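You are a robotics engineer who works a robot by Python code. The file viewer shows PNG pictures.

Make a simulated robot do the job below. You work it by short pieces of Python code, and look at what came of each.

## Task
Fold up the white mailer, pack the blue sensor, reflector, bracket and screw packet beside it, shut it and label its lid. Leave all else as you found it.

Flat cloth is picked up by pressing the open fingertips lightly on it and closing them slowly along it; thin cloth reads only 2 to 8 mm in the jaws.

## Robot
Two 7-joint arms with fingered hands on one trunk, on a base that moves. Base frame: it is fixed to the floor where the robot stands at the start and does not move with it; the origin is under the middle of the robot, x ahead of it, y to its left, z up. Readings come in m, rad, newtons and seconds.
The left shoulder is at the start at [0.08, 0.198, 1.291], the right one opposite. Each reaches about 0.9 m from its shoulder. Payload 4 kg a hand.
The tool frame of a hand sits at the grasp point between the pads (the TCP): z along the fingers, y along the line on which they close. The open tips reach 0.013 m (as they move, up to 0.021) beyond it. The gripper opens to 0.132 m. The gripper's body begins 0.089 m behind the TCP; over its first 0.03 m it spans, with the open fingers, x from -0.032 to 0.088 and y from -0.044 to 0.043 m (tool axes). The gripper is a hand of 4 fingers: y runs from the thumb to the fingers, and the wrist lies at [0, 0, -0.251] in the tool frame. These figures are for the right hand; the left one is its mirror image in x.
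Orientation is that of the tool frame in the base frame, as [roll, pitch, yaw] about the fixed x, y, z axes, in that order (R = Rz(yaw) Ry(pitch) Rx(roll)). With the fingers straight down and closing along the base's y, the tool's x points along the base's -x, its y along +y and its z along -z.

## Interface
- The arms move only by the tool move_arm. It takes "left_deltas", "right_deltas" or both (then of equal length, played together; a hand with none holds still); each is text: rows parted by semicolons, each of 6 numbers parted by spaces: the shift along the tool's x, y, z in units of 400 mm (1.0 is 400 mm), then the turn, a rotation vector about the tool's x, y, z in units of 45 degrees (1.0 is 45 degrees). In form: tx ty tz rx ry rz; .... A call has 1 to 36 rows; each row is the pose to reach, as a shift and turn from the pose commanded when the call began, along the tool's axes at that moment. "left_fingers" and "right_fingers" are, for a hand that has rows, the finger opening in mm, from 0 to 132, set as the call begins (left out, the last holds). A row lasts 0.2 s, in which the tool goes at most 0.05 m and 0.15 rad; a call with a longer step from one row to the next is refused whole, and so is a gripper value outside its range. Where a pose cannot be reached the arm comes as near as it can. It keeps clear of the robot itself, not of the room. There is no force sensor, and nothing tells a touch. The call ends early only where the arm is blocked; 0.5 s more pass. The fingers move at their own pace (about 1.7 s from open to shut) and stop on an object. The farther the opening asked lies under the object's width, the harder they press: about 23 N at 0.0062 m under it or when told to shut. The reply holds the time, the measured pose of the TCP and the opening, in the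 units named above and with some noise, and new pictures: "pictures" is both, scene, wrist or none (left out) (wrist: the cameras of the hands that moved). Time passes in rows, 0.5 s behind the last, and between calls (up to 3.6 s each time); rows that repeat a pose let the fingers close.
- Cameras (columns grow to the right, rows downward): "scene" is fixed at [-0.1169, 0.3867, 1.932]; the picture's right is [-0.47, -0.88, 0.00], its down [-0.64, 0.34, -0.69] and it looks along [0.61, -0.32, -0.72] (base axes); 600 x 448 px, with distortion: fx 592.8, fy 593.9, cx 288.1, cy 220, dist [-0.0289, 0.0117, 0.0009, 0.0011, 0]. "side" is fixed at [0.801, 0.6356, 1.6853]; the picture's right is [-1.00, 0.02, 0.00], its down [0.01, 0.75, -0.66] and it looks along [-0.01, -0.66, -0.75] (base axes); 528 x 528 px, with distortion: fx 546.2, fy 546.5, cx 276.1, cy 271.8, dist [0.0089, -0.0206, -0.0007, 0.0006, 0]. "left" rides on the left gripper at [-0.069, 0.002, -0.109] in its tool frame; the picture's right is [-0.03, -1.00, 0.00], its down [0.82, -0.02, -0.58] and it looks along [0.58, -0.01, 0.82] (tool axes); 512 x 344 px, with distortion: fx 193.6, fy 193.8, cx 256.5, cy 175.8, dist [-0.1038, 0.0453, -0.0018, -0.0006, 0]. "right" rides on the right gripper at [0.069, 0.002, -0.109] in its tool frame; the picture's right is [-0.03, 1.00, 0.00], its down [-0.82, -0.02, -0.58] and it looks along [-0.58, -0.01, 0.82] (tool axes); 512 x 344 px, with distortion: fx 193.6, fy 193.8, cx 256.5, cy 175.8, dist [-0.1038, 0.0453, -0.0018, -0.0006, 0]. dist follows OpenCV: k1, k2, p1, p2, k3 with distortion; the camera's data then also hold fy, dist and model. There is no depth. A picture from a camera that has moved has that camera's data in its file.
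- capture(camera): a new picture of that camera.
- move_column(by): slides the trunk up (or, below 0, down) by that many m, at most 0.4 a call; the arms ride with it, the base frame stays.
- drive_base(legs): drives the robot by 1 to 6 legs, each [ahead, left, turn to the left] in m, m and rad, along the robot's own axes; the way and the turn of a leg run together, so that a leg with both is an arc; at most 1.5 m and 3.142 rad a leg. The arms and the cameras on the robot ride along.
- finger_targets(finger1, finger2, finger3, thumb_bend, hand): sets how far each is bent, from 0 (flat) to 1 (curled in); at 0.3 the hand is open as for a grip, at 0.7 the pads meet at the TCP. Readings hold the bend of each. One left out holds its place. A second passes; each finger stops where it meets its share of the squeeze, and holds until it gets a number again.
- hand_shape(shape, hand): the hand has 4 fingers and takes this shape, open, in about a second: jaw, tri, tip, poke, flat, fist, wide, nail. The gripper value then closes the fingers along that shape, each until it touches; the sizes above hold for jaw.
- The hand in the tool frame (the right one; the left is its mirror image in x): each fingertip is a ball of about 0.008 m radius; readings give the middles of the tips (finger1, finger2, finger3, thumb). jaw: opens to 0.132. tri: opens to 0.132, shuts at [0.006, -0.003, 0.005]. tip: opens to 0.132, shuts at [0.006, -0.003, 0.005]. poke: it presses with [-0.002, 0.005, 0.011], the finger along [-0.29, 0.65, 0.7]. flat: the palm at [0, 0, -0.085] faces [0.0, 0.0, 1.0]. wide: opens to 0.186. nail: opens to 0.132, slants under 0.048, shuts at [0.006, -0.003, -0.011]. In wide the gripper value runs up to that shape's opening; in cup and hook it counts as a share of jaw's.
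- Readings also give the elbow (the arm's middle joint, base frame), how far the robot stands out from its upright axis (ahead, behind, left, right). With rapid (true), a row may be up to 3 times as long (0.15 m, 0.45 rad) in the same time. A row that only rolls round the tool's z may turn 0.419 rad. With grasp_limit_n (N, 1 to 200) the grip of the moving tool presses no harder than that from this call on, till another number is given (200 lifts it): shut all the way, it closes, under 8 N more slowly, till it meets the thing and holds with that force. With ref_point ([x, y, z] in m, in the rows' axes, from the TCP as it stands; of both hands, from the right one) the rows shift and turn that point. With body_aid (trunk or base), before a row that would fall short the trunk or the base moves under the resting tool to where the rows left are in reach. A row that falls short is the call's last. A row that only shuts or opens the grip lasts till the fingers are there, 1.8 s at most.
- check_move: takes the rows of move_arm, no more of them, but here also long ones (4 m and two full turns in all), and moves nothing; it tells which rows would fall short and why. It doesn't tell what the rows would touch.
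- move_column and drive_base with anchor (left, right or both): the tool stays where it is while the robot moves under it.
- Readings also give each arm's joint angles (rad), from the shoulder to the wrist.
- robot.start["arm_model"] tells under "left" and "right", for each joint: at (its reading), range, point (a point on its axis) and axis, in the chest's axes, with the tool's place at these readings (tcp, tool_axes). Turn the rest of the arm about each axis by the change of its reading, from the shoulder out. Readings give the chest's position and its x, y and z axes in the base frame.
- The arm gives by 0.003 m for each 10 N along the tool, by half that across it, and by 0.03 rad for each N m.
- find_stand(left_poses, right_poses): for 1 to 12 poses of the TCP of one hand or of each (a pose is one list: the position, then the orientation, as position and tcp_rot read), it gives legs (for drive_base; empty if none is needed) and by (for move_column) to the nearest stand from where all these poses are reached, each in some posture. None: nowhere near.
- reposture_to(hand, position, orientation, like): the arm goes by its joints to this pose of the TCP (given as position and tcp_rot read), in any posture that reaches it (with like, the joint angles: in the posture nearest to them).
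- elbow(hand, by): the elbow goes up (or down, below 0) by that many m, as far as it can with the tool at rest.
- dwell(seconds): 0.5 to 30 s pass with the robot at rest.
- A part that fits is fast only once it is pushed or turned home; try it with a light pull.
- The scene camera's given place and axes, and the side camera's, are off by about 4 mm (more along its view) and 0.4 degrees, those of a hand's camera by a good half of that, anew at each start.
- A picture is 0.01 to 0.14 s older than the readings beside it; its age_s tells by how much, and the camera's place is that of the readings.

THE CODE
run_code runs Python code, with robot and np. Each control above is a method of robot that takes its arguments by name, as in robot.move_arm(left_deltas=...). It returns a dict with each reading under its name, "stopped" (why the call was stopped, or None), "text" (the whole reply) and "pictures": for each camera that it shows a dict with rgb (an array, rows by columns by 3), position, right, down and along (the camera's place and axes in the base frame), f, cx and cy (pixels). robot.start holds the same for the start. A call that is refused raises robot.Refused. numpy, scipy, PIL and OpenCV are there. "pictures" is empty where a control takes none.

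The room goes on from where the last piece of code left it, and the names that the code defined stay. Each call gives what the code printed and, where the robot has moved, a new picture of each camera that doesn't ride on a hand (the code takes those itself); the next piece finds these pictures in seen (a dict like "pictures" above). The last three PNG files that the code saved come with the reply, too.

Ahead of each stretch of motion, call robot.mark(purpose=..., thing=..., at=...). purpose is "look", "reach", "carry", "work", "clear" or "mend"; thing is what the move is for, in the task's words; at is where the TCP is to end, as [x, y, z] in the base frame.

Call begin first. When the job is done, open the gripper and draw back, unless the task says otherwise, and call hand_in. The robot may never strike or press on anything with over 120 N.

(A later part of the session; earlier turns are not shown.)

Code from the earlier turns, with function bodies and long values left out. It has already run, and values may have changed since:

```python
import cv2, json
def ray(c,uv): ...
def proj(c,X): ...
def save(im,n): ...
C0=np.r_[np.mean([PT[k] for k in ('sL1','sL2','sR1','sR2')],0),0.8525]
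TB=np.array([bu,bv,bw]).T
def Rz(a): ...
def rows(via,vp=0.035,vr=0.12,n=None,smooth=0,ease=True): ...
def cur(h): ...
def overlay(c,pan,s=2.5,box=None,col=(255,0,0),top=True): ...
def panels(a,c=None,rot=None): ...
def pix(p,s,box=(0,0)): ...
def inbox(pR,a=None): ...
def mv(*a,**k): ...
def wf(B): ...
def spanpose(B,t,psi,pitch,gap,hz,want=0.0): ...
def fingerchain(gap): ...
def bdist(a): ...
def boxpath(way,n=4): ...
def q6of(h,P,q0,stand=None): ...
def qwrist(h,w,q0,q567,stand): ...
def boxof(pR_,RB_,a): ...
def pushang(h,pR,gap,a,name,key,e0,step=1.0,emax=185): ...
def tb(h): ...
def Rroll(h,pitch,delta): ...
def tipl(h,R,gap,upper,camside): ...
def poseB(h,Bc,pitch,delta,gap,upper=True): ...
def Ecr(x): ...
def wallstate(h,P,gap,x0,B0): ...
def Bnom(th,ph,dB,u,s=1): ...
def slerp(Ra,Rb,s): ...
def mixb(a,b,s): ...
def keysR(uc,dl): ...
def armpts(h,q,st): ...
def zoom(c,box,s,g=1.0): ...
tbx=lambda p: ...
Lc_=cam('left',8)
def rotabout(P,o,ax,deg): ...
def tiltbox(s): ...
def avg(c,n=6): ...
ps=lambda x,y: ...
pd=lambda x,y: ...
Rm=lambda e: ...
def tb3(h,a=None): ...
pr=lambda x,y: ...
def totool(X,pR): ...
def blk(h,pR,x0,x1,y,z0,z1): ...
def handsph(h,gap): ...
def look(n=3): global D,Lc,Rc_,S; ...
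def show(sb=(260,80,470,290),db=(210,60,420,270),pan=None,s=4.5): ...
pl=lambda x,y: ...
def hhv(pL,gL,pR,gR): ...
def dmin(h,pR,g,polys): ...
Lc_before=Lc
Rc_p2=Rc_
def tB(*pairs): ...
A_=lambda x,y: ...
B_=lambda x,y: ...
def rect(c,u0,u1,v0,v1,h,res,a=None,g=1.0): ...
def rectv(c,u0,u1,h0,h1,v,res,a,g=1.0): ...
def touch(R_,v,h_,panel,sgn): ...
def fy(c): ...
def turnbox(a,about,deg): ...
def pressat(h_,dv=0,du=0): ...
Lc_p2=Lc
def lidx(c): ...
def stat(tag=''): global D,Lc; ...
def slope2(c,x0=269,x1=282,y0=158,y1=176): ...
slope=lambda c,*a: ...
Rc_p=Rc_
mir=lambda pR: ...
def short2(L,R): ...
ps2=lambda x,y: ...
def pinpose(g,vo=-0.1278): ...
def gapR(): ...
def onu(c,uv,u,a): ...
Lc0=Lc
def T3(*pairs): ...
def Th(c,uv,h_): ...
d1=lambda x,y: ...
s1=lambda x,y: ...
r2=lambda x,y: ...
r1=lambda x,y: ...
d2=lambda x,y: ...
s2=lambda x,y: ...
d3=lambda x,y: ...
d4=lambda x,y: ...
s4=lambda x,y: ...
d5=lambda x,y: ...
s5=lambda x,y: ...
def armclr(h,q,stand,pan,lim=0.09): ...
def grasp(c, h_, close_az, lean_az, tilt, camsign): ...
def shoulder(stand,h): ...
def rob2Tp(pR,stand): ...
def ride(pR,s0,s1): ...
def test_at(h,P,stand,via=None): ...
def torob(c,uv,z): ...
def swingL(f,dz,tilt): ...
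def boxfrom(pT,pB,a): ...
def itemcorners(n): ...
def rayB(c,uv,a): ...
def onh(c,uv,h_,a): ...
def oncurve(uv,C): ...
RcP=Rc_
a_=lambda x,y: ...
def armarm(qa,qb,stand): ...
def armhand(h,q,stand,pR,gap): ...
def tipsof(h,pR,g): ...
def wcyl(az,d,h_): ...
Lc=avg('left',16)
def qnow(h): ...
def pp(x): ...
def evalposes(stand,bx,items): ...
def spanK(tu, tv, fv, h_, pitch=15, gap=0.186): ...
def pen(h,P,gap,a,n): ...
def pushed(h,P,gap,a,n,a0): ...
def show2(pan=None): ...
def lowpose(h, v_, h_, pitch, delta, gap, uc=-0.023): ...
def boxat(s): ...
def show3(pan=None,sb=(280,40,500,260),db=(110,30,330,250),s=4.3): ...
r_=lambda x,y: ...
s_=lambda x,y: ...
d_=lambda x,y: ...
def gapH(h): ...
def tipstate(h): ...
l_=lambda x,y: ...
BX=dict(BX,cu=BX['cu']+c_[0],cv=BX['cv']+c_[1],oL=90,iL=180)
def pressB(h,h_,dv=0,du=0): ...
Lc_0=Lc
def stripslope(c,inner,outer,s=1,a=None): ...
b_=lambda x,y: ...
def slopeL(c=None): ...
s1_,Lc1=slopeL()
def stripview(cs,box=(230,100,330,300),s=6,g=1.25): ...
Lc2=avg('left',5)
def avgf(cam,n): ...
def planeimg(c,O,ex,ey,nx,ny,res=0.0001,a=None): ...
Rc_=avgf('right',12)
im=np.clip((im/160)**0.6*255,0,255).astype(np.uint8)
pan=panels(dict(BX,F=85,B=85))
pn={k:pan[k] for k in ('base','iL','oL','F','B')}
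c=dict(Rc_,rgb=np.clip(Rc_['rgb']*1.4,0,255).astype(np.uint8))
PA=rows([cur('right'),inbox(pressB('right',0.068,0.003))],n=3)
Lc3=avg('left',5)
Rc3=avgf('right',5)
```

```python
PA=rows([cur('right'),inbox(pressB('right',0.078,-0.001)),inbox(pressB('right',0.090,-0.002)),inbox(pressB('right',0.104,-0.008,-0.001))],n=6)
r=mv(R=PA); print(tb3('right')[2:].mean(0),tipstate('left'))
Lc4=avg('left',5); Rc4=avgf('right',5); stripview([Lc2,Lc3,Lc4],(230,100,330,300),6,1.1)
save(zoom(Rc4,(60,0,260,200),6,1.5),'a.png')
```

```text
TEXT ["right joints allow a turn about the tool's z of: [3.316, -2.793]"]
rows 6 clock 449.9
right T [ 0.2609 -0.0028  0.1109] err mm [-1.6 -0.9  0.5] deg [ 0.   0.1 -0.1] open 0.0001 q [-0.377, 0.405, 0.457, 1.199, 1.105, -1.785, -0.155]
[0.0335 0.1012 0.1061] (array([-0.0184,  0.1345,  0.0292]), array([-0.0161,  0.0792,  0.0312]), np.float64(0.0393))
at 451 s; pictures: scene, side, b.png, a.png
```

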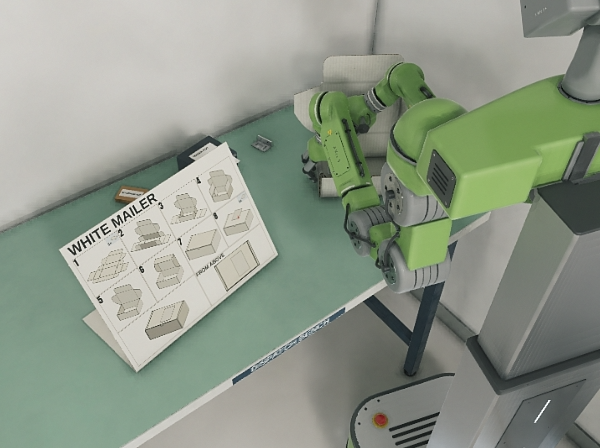

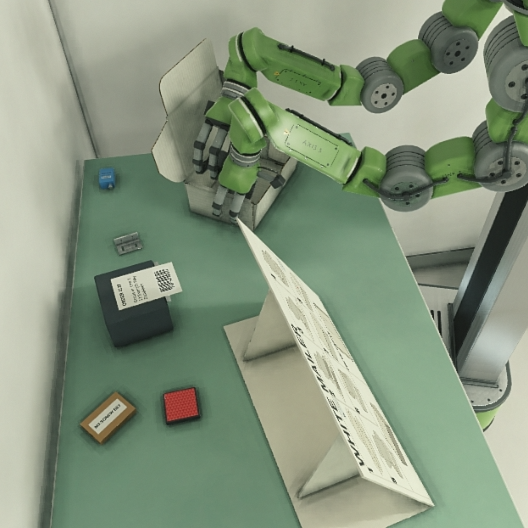

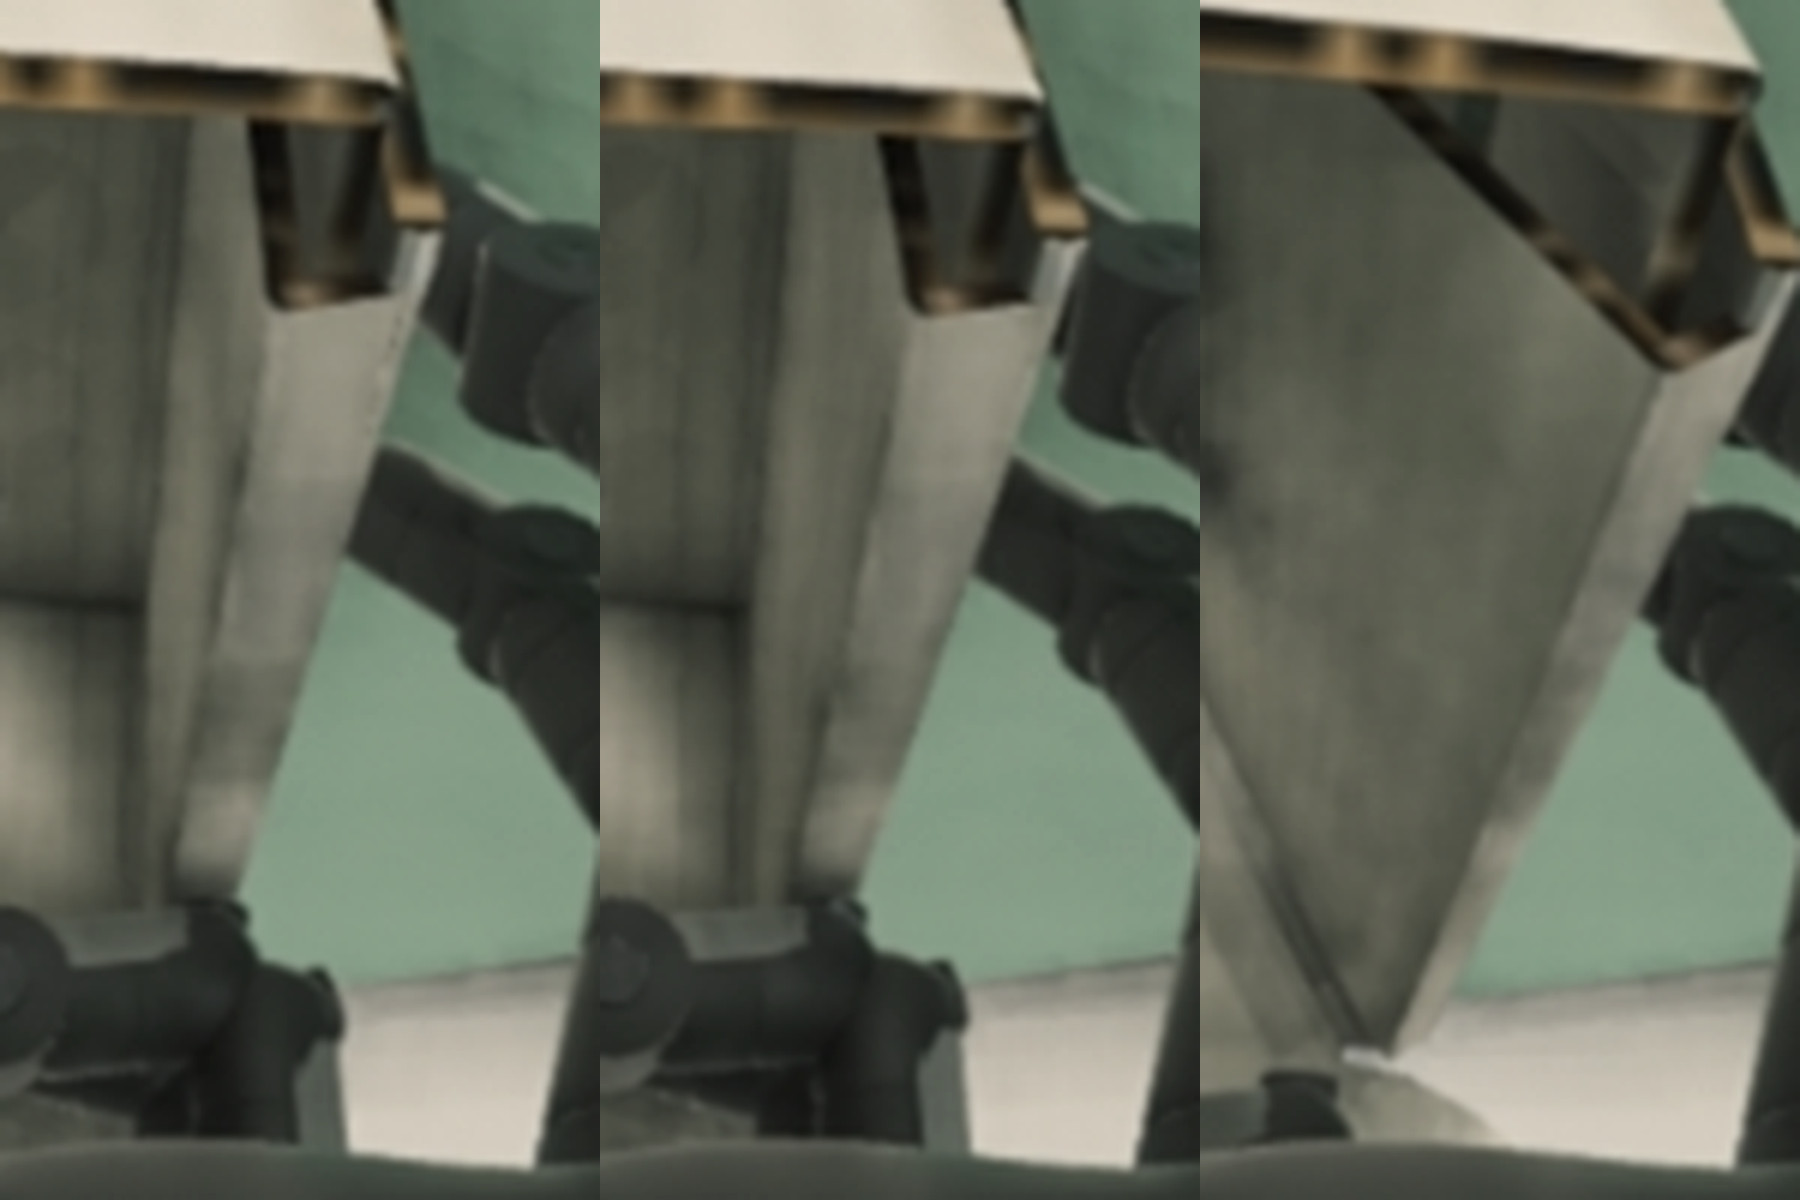

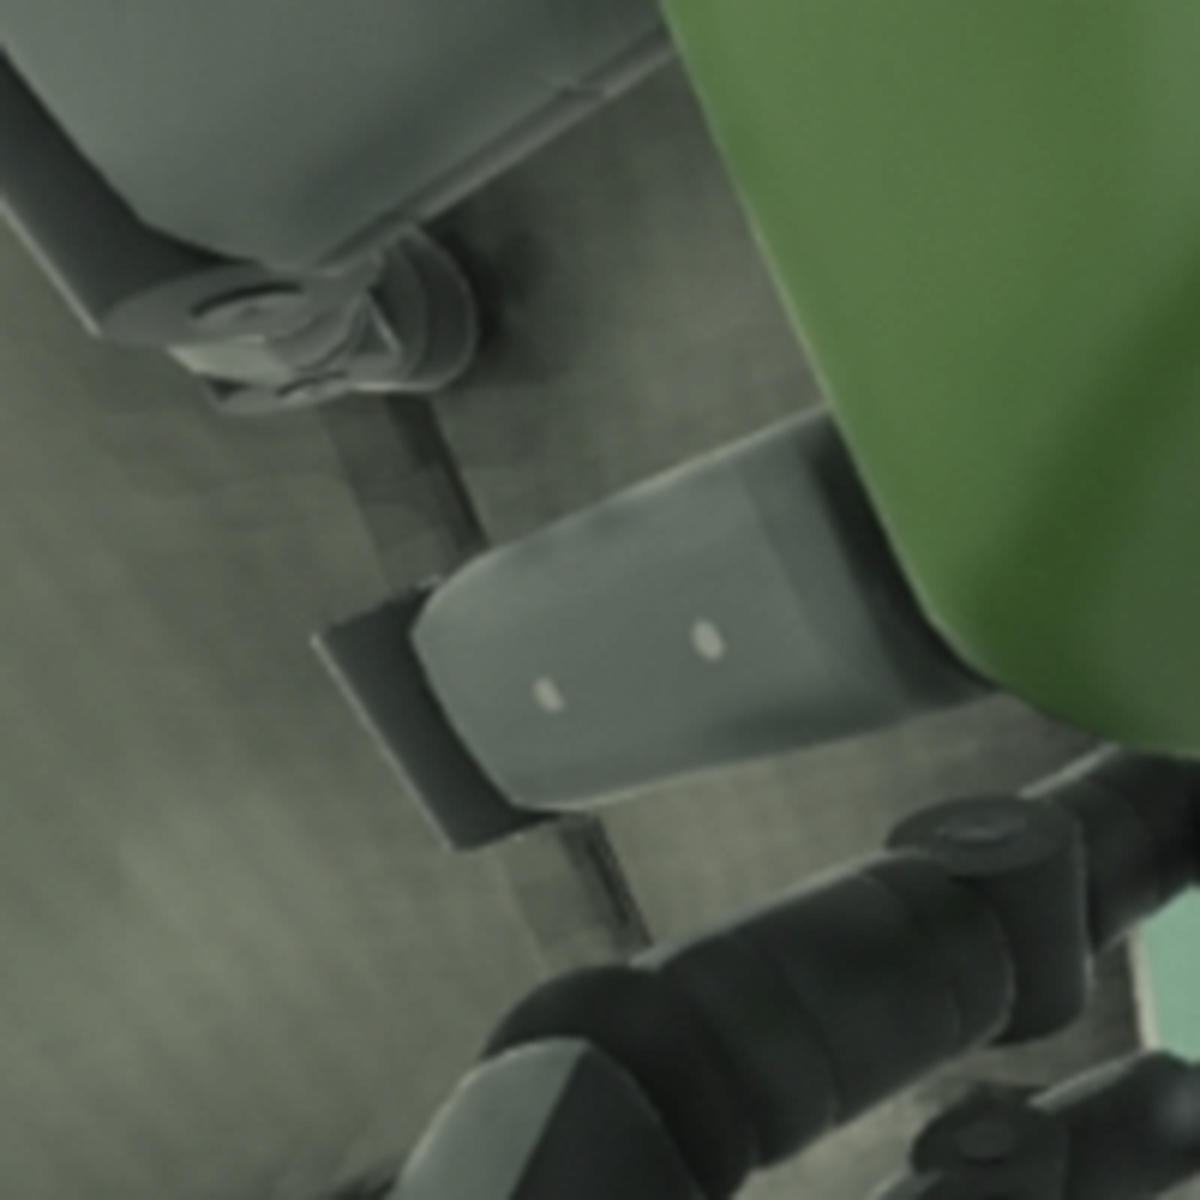

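```python
Lc4=avgf('left',8)
save(zoom(Lc4,(200,40,360,200),9,1.5),'a.png')
save(np.hstack([zoom(globals()['RcA'],(0,0,512,344),1.9),zoom(Rc_p2,(0,0,512,344),1.9)]),'b.png')
save(np.hstack([zoom(Lc_,(180,20,360,200),5,1.3),zoom(Lc_p2,(180,20,360,200),5,1.3)]),'c.png')
```

```text
at 453 s; pictures: a.png, b.png, c.png
```

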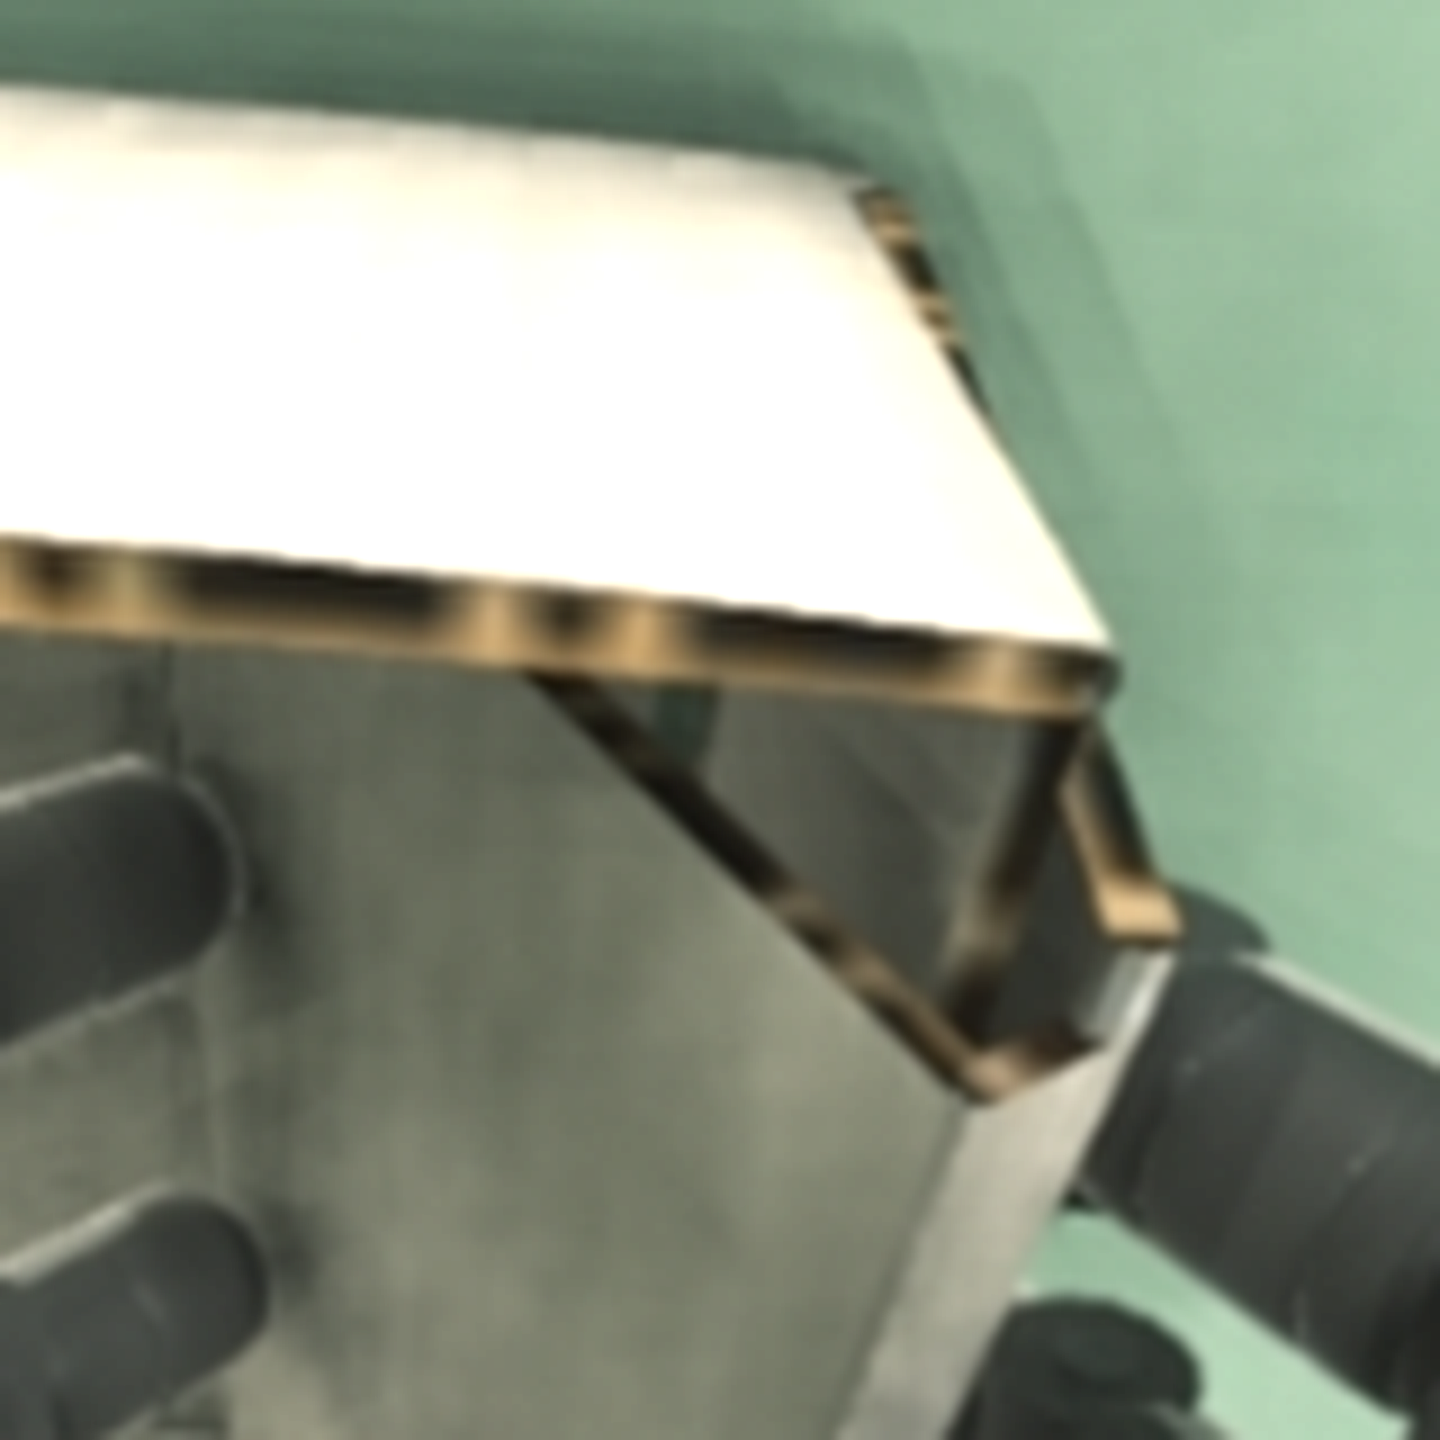

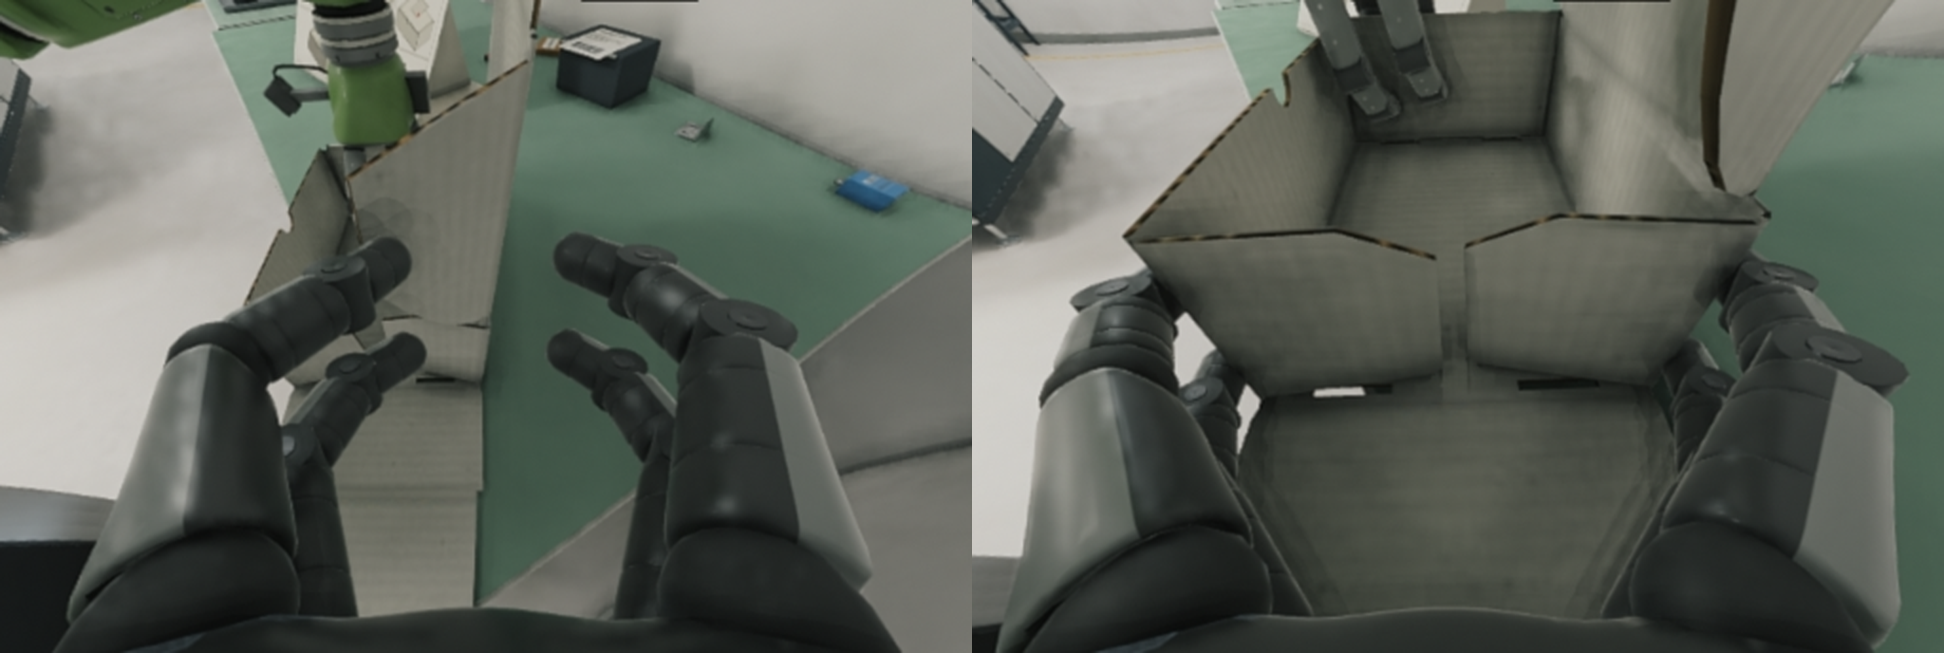

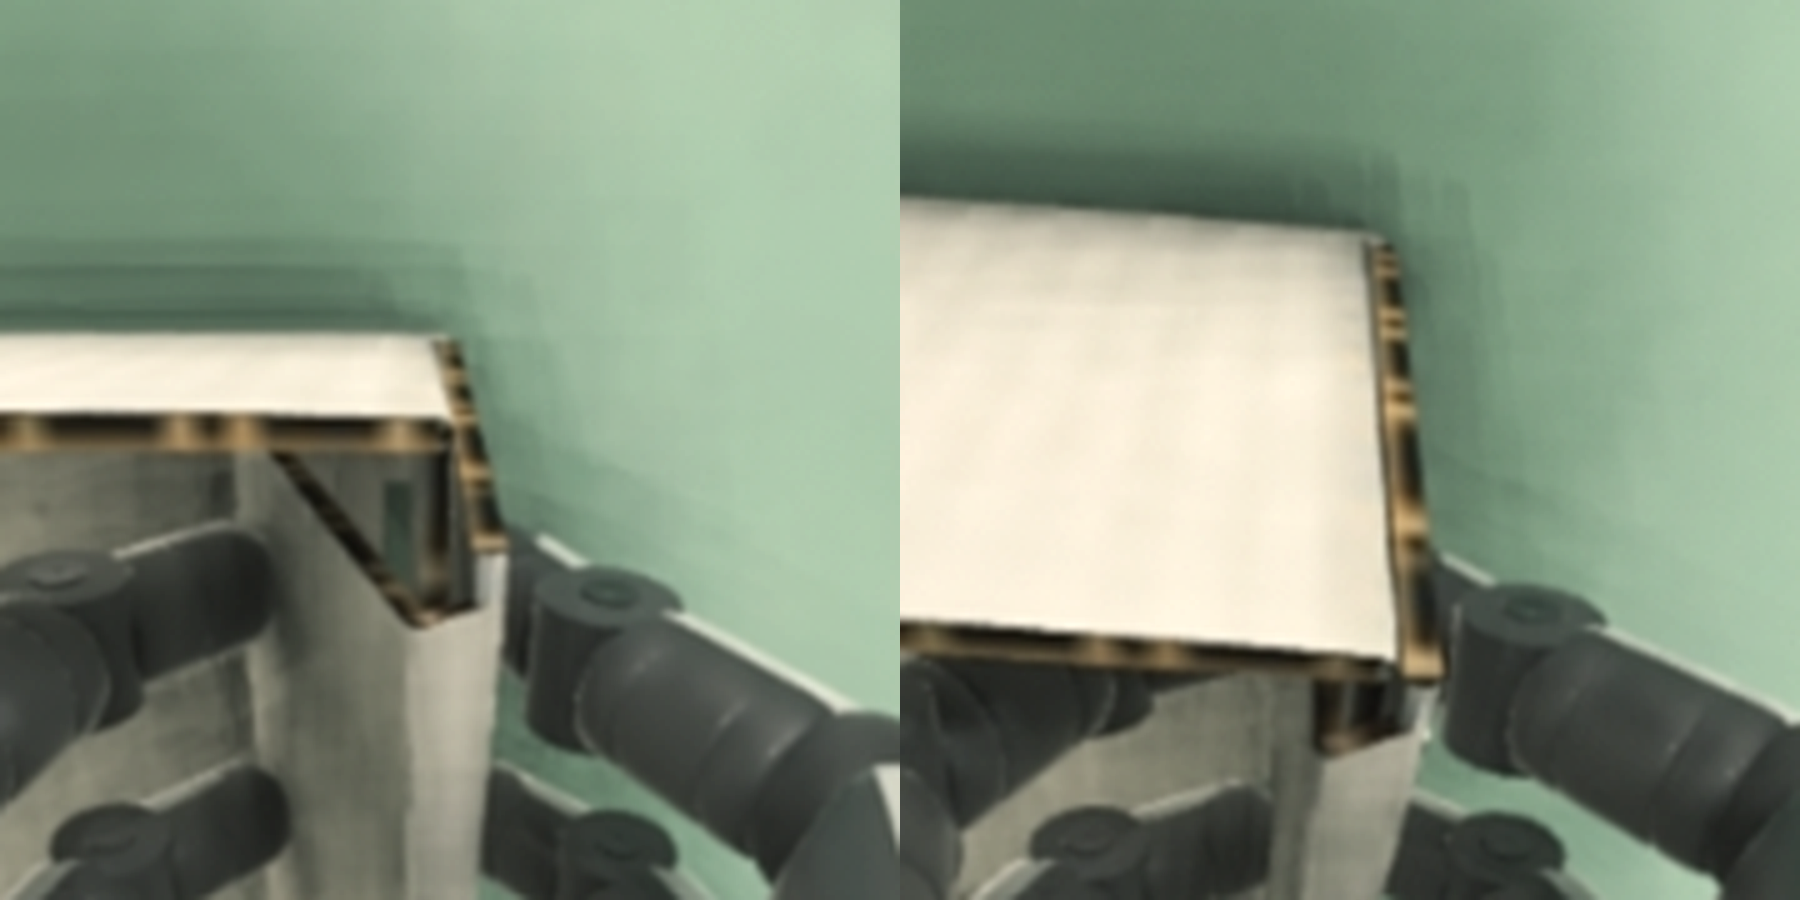

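```python
def bplane(c,uv,h_=0.00125,a=None):
    a=a or BX; o_,d=ray(c,uv); o_=TB.T@(o_-C0); d=TB.T@d; R_=Rz(-a['rot']); o_=R_@(o_-[a['cu'],a['cv'],0]); d=R_@d; return np.round(o_+d*(h_-o_[2])/d[2],4)
a_=lambda x,y:pix((x,y),9,(200,40))
print('now corner outer',bplane(Lc4,a_(912,200),0),'inner',bplane(Lc4,a_(858,195),0),'Fbottom',bplane(Lc4,a_(0,86),-0.001),bplane(Lc4,a_(780,160),-0.001))
print('slot',bplane(Lc4,a_(668,705)),bplane(Lc4,a_(716,705)))
b_=lambda x,y:pix((x,y),4.5,(100,20))
print('pressed corner outer',bplane(Lc2,b_(835,165),0),'inner',bplane(Lc2,b_(806,162),0),'Fbottom',bplane(Lc2,b_(0,110),-0.001),bplane(Lc2,b_(750,152),-0.001))
b2=lambda x,y:pix((x,y),9,(215,90))
print('inner wall bottom',bplane(Lc2,b2(420,280),0.003),bplane(Lc2,b2(385,700),0.003),bplane(Lc2,b2(355,980),0.003))
save(np.hstack([zoom(c,(240,50,310,210),7,1.5) for c in (Lc_0,Lc,Lc1,Lc2)]),'a.png')
```

```text
now corner outer [-0.0752  0.1292  0.    ] inner [-0.0751  0.1256  0.    ] Fbottom [-0.077   0.0687 -0.001 ] [-0.0765  0.1202 -0.001 ]
slot [-0.0357  0.118   0.0013] [-0.0361  0.1219  0.0012]
pressed corner outer [-0.076   0.1182  0.    ] inner [-0.076   0.1144  0.    ] Fbottom [-0.0745  0.0072 -0.001 ] [-0.0763  0.107  -0.001 ]
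inner wall bottom [-0.0322  0.1078  0.003 ] [0.0182 0.1085 0.003 ] [0.0699 0.1083 0.003 ]
at 453 s; pictures: a.png
```

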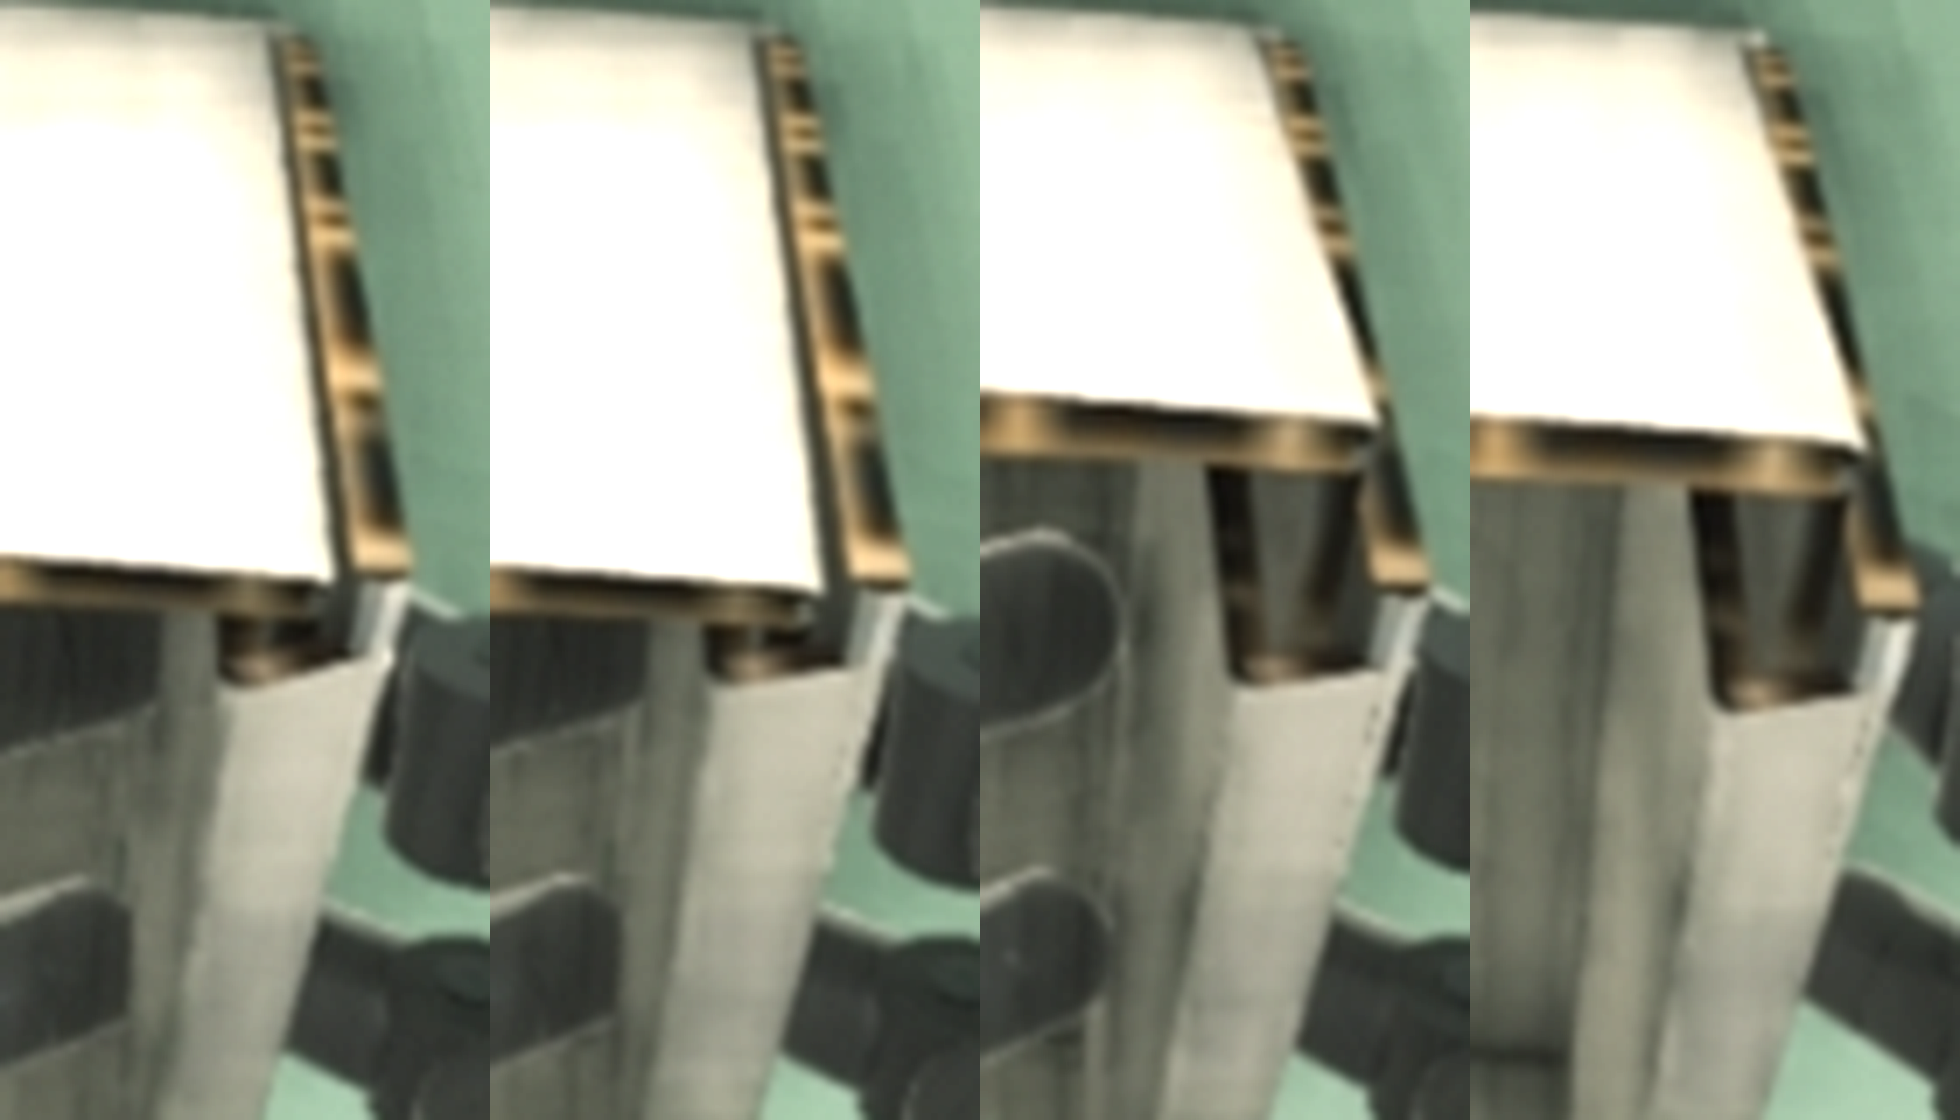

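```python
found=[]
for k,v in list(globals().items()):
    if isinstance(v,dict) and 'rgb' in v: found.append((k,v['rgb'].shape[1]))
    elif isinstance(v,(list,tuple)) and len(v) and isinstance(v[0],dict) and 'rgb' in v[0]: found.append((k,'list',len(v)))
    elif isinstance(v,np.ndarray) and v.ndim==3 and v.shape[2]==3 and v.shape[0]>50: found.append((k,'arr',v.shape))
print(found)
save(np.vstack([np.hstack([zoom(RcP,(0,0,512,344),1.8),zoom(Lc0,(0,0,512,344),1.8)]),np.hstack([zoom(Rc_p,(0,0,512,344),1.8),zoom(Lc_before,(0,0,512,344),1.8)])]),'a.png')
```

```text
[('S0', 600), ('D0', 528), ('c', 512), ('S1', 600), ('D1', 528), ('R1', 512), ('Lc', 512), ('Rc1', 512), ('Sx', 600), ('cD', 528), ('cS', 600), ('Lb', 512), ('Dn', 528), ('cd', 528), ('cr0', 512), ('La', 512), ('Ra', 512), ('R2', 512), ('im', 'arr', (300, 1000, 3)), ('Lc_', 512), ('S', 600), ('D', 528), ('Rc_', 512), ('Lc0', 512), ('Rc0', 512), ('Lc_before', 512), ('Rc_before', 512), ('Rc_pre', 512), ('Lc_pre', 512), ('Rc_p2', 512), ('Lc_p2', 512), ('im2', 'arr', (501, 1800, 3)), ('D_pre', 528), ('S_pre', 600), ('Rc_p', 512), ('Lpre', 512), ('Lpin', 512), ('RcA', 512), ('Rpin', 512), ('RcP', 512), ('Rc_a', 512), ('Lc_0', 512), ('Lc1', 512), ('Lc2', 512), ('Lc3', 512), ('Rc3', 512), ('Lc4', 512), ('Rc4', 512)]
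at 453 s; pictures: a.png
```

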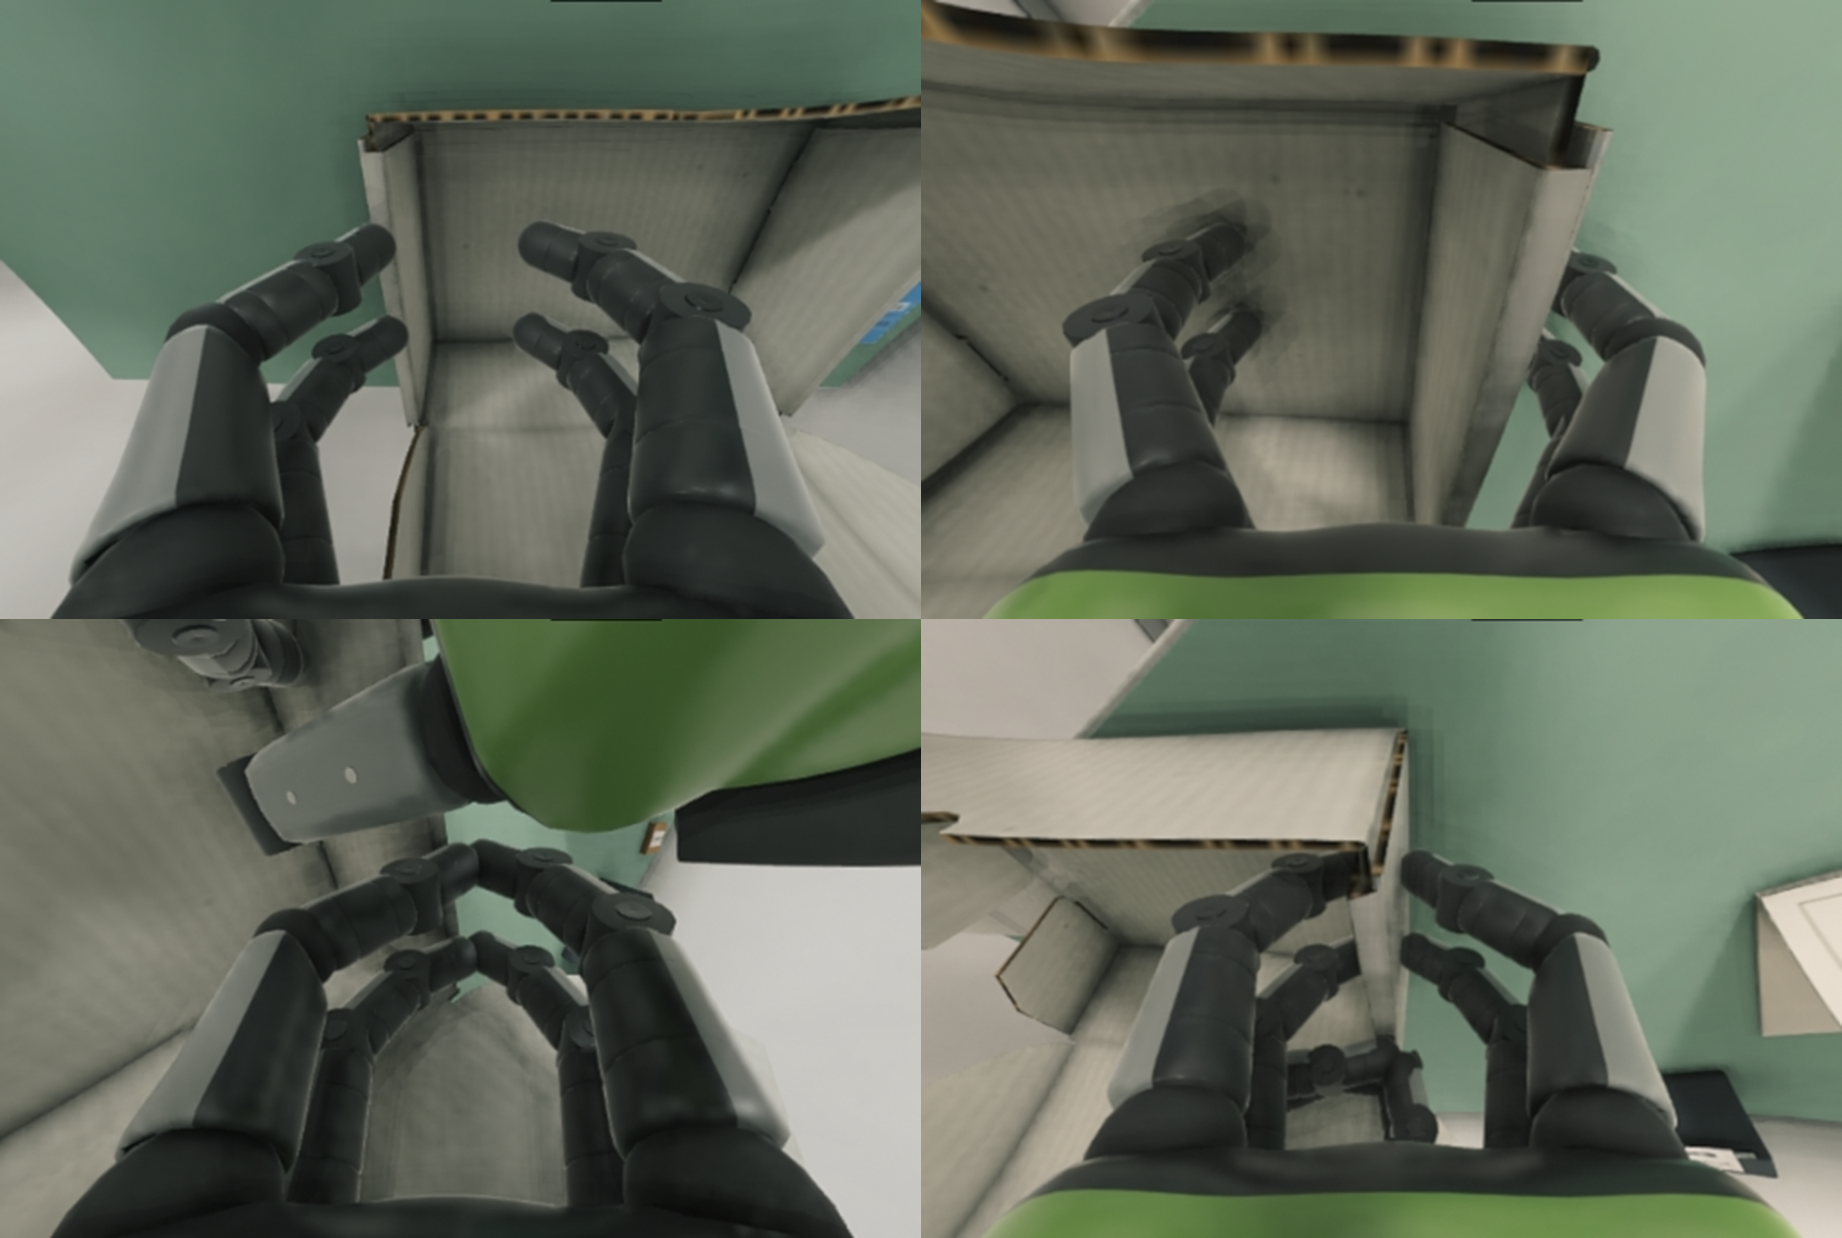

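```python
save(np.hstack([zoom(Lc0,(270,10,400,140),7,1.3),zoom(RcP,(185,50,255,120),13,1.3)]),'a.png')
ims=[]
for k in ['Lpre','Lpin','Rpin','Rc0','R2','Ra']:
    im=zoom(globals()[k],(150,40,370,260),2.8).copy(); cv2.putText(im,k,(5,20),0,0.7,(255,0,0),2); ims.append(im)
save(np.vstack([np.hstack(ims[:3]),np.hstack(ims[3:])]),'b.png')
for k in ['Lc0','RcP','Lpin','Lpre','Rpin']:
    c=globals()[k]; print(k,np.round(TB.T@(np.array(c['position'])-C0),3),np.round(TB.T@np.array(c['along']),2),np.round(TB.T@np.array(c['right']),2))
```

```text
Lc0 [-0.062  0.158  0.122] [ 0.49 -0.32 -0.81] [ 0.52  0.85 -0.02]
RcP [ 0.201 -0.011  0.216] [-0.02 -0.58 -0.82] [ 1.   -0.02 -0.  ]
Lpin [-0.087  0.195  0.125] [ 0.66 -0.38 -0.65] [ 0.47  0.88 -0.04]
Lpre [-0.087  0.195  0.126] [ 0.66 -0.38 -0.65] [ 0.47  0.88 -0.04]
Rpin [-0.207 -0.002  0.131] [ 0.63 -0.43 -0.65] [0.6  0.8  0.05]
at 453 s; pictures: a.png, b.png
```

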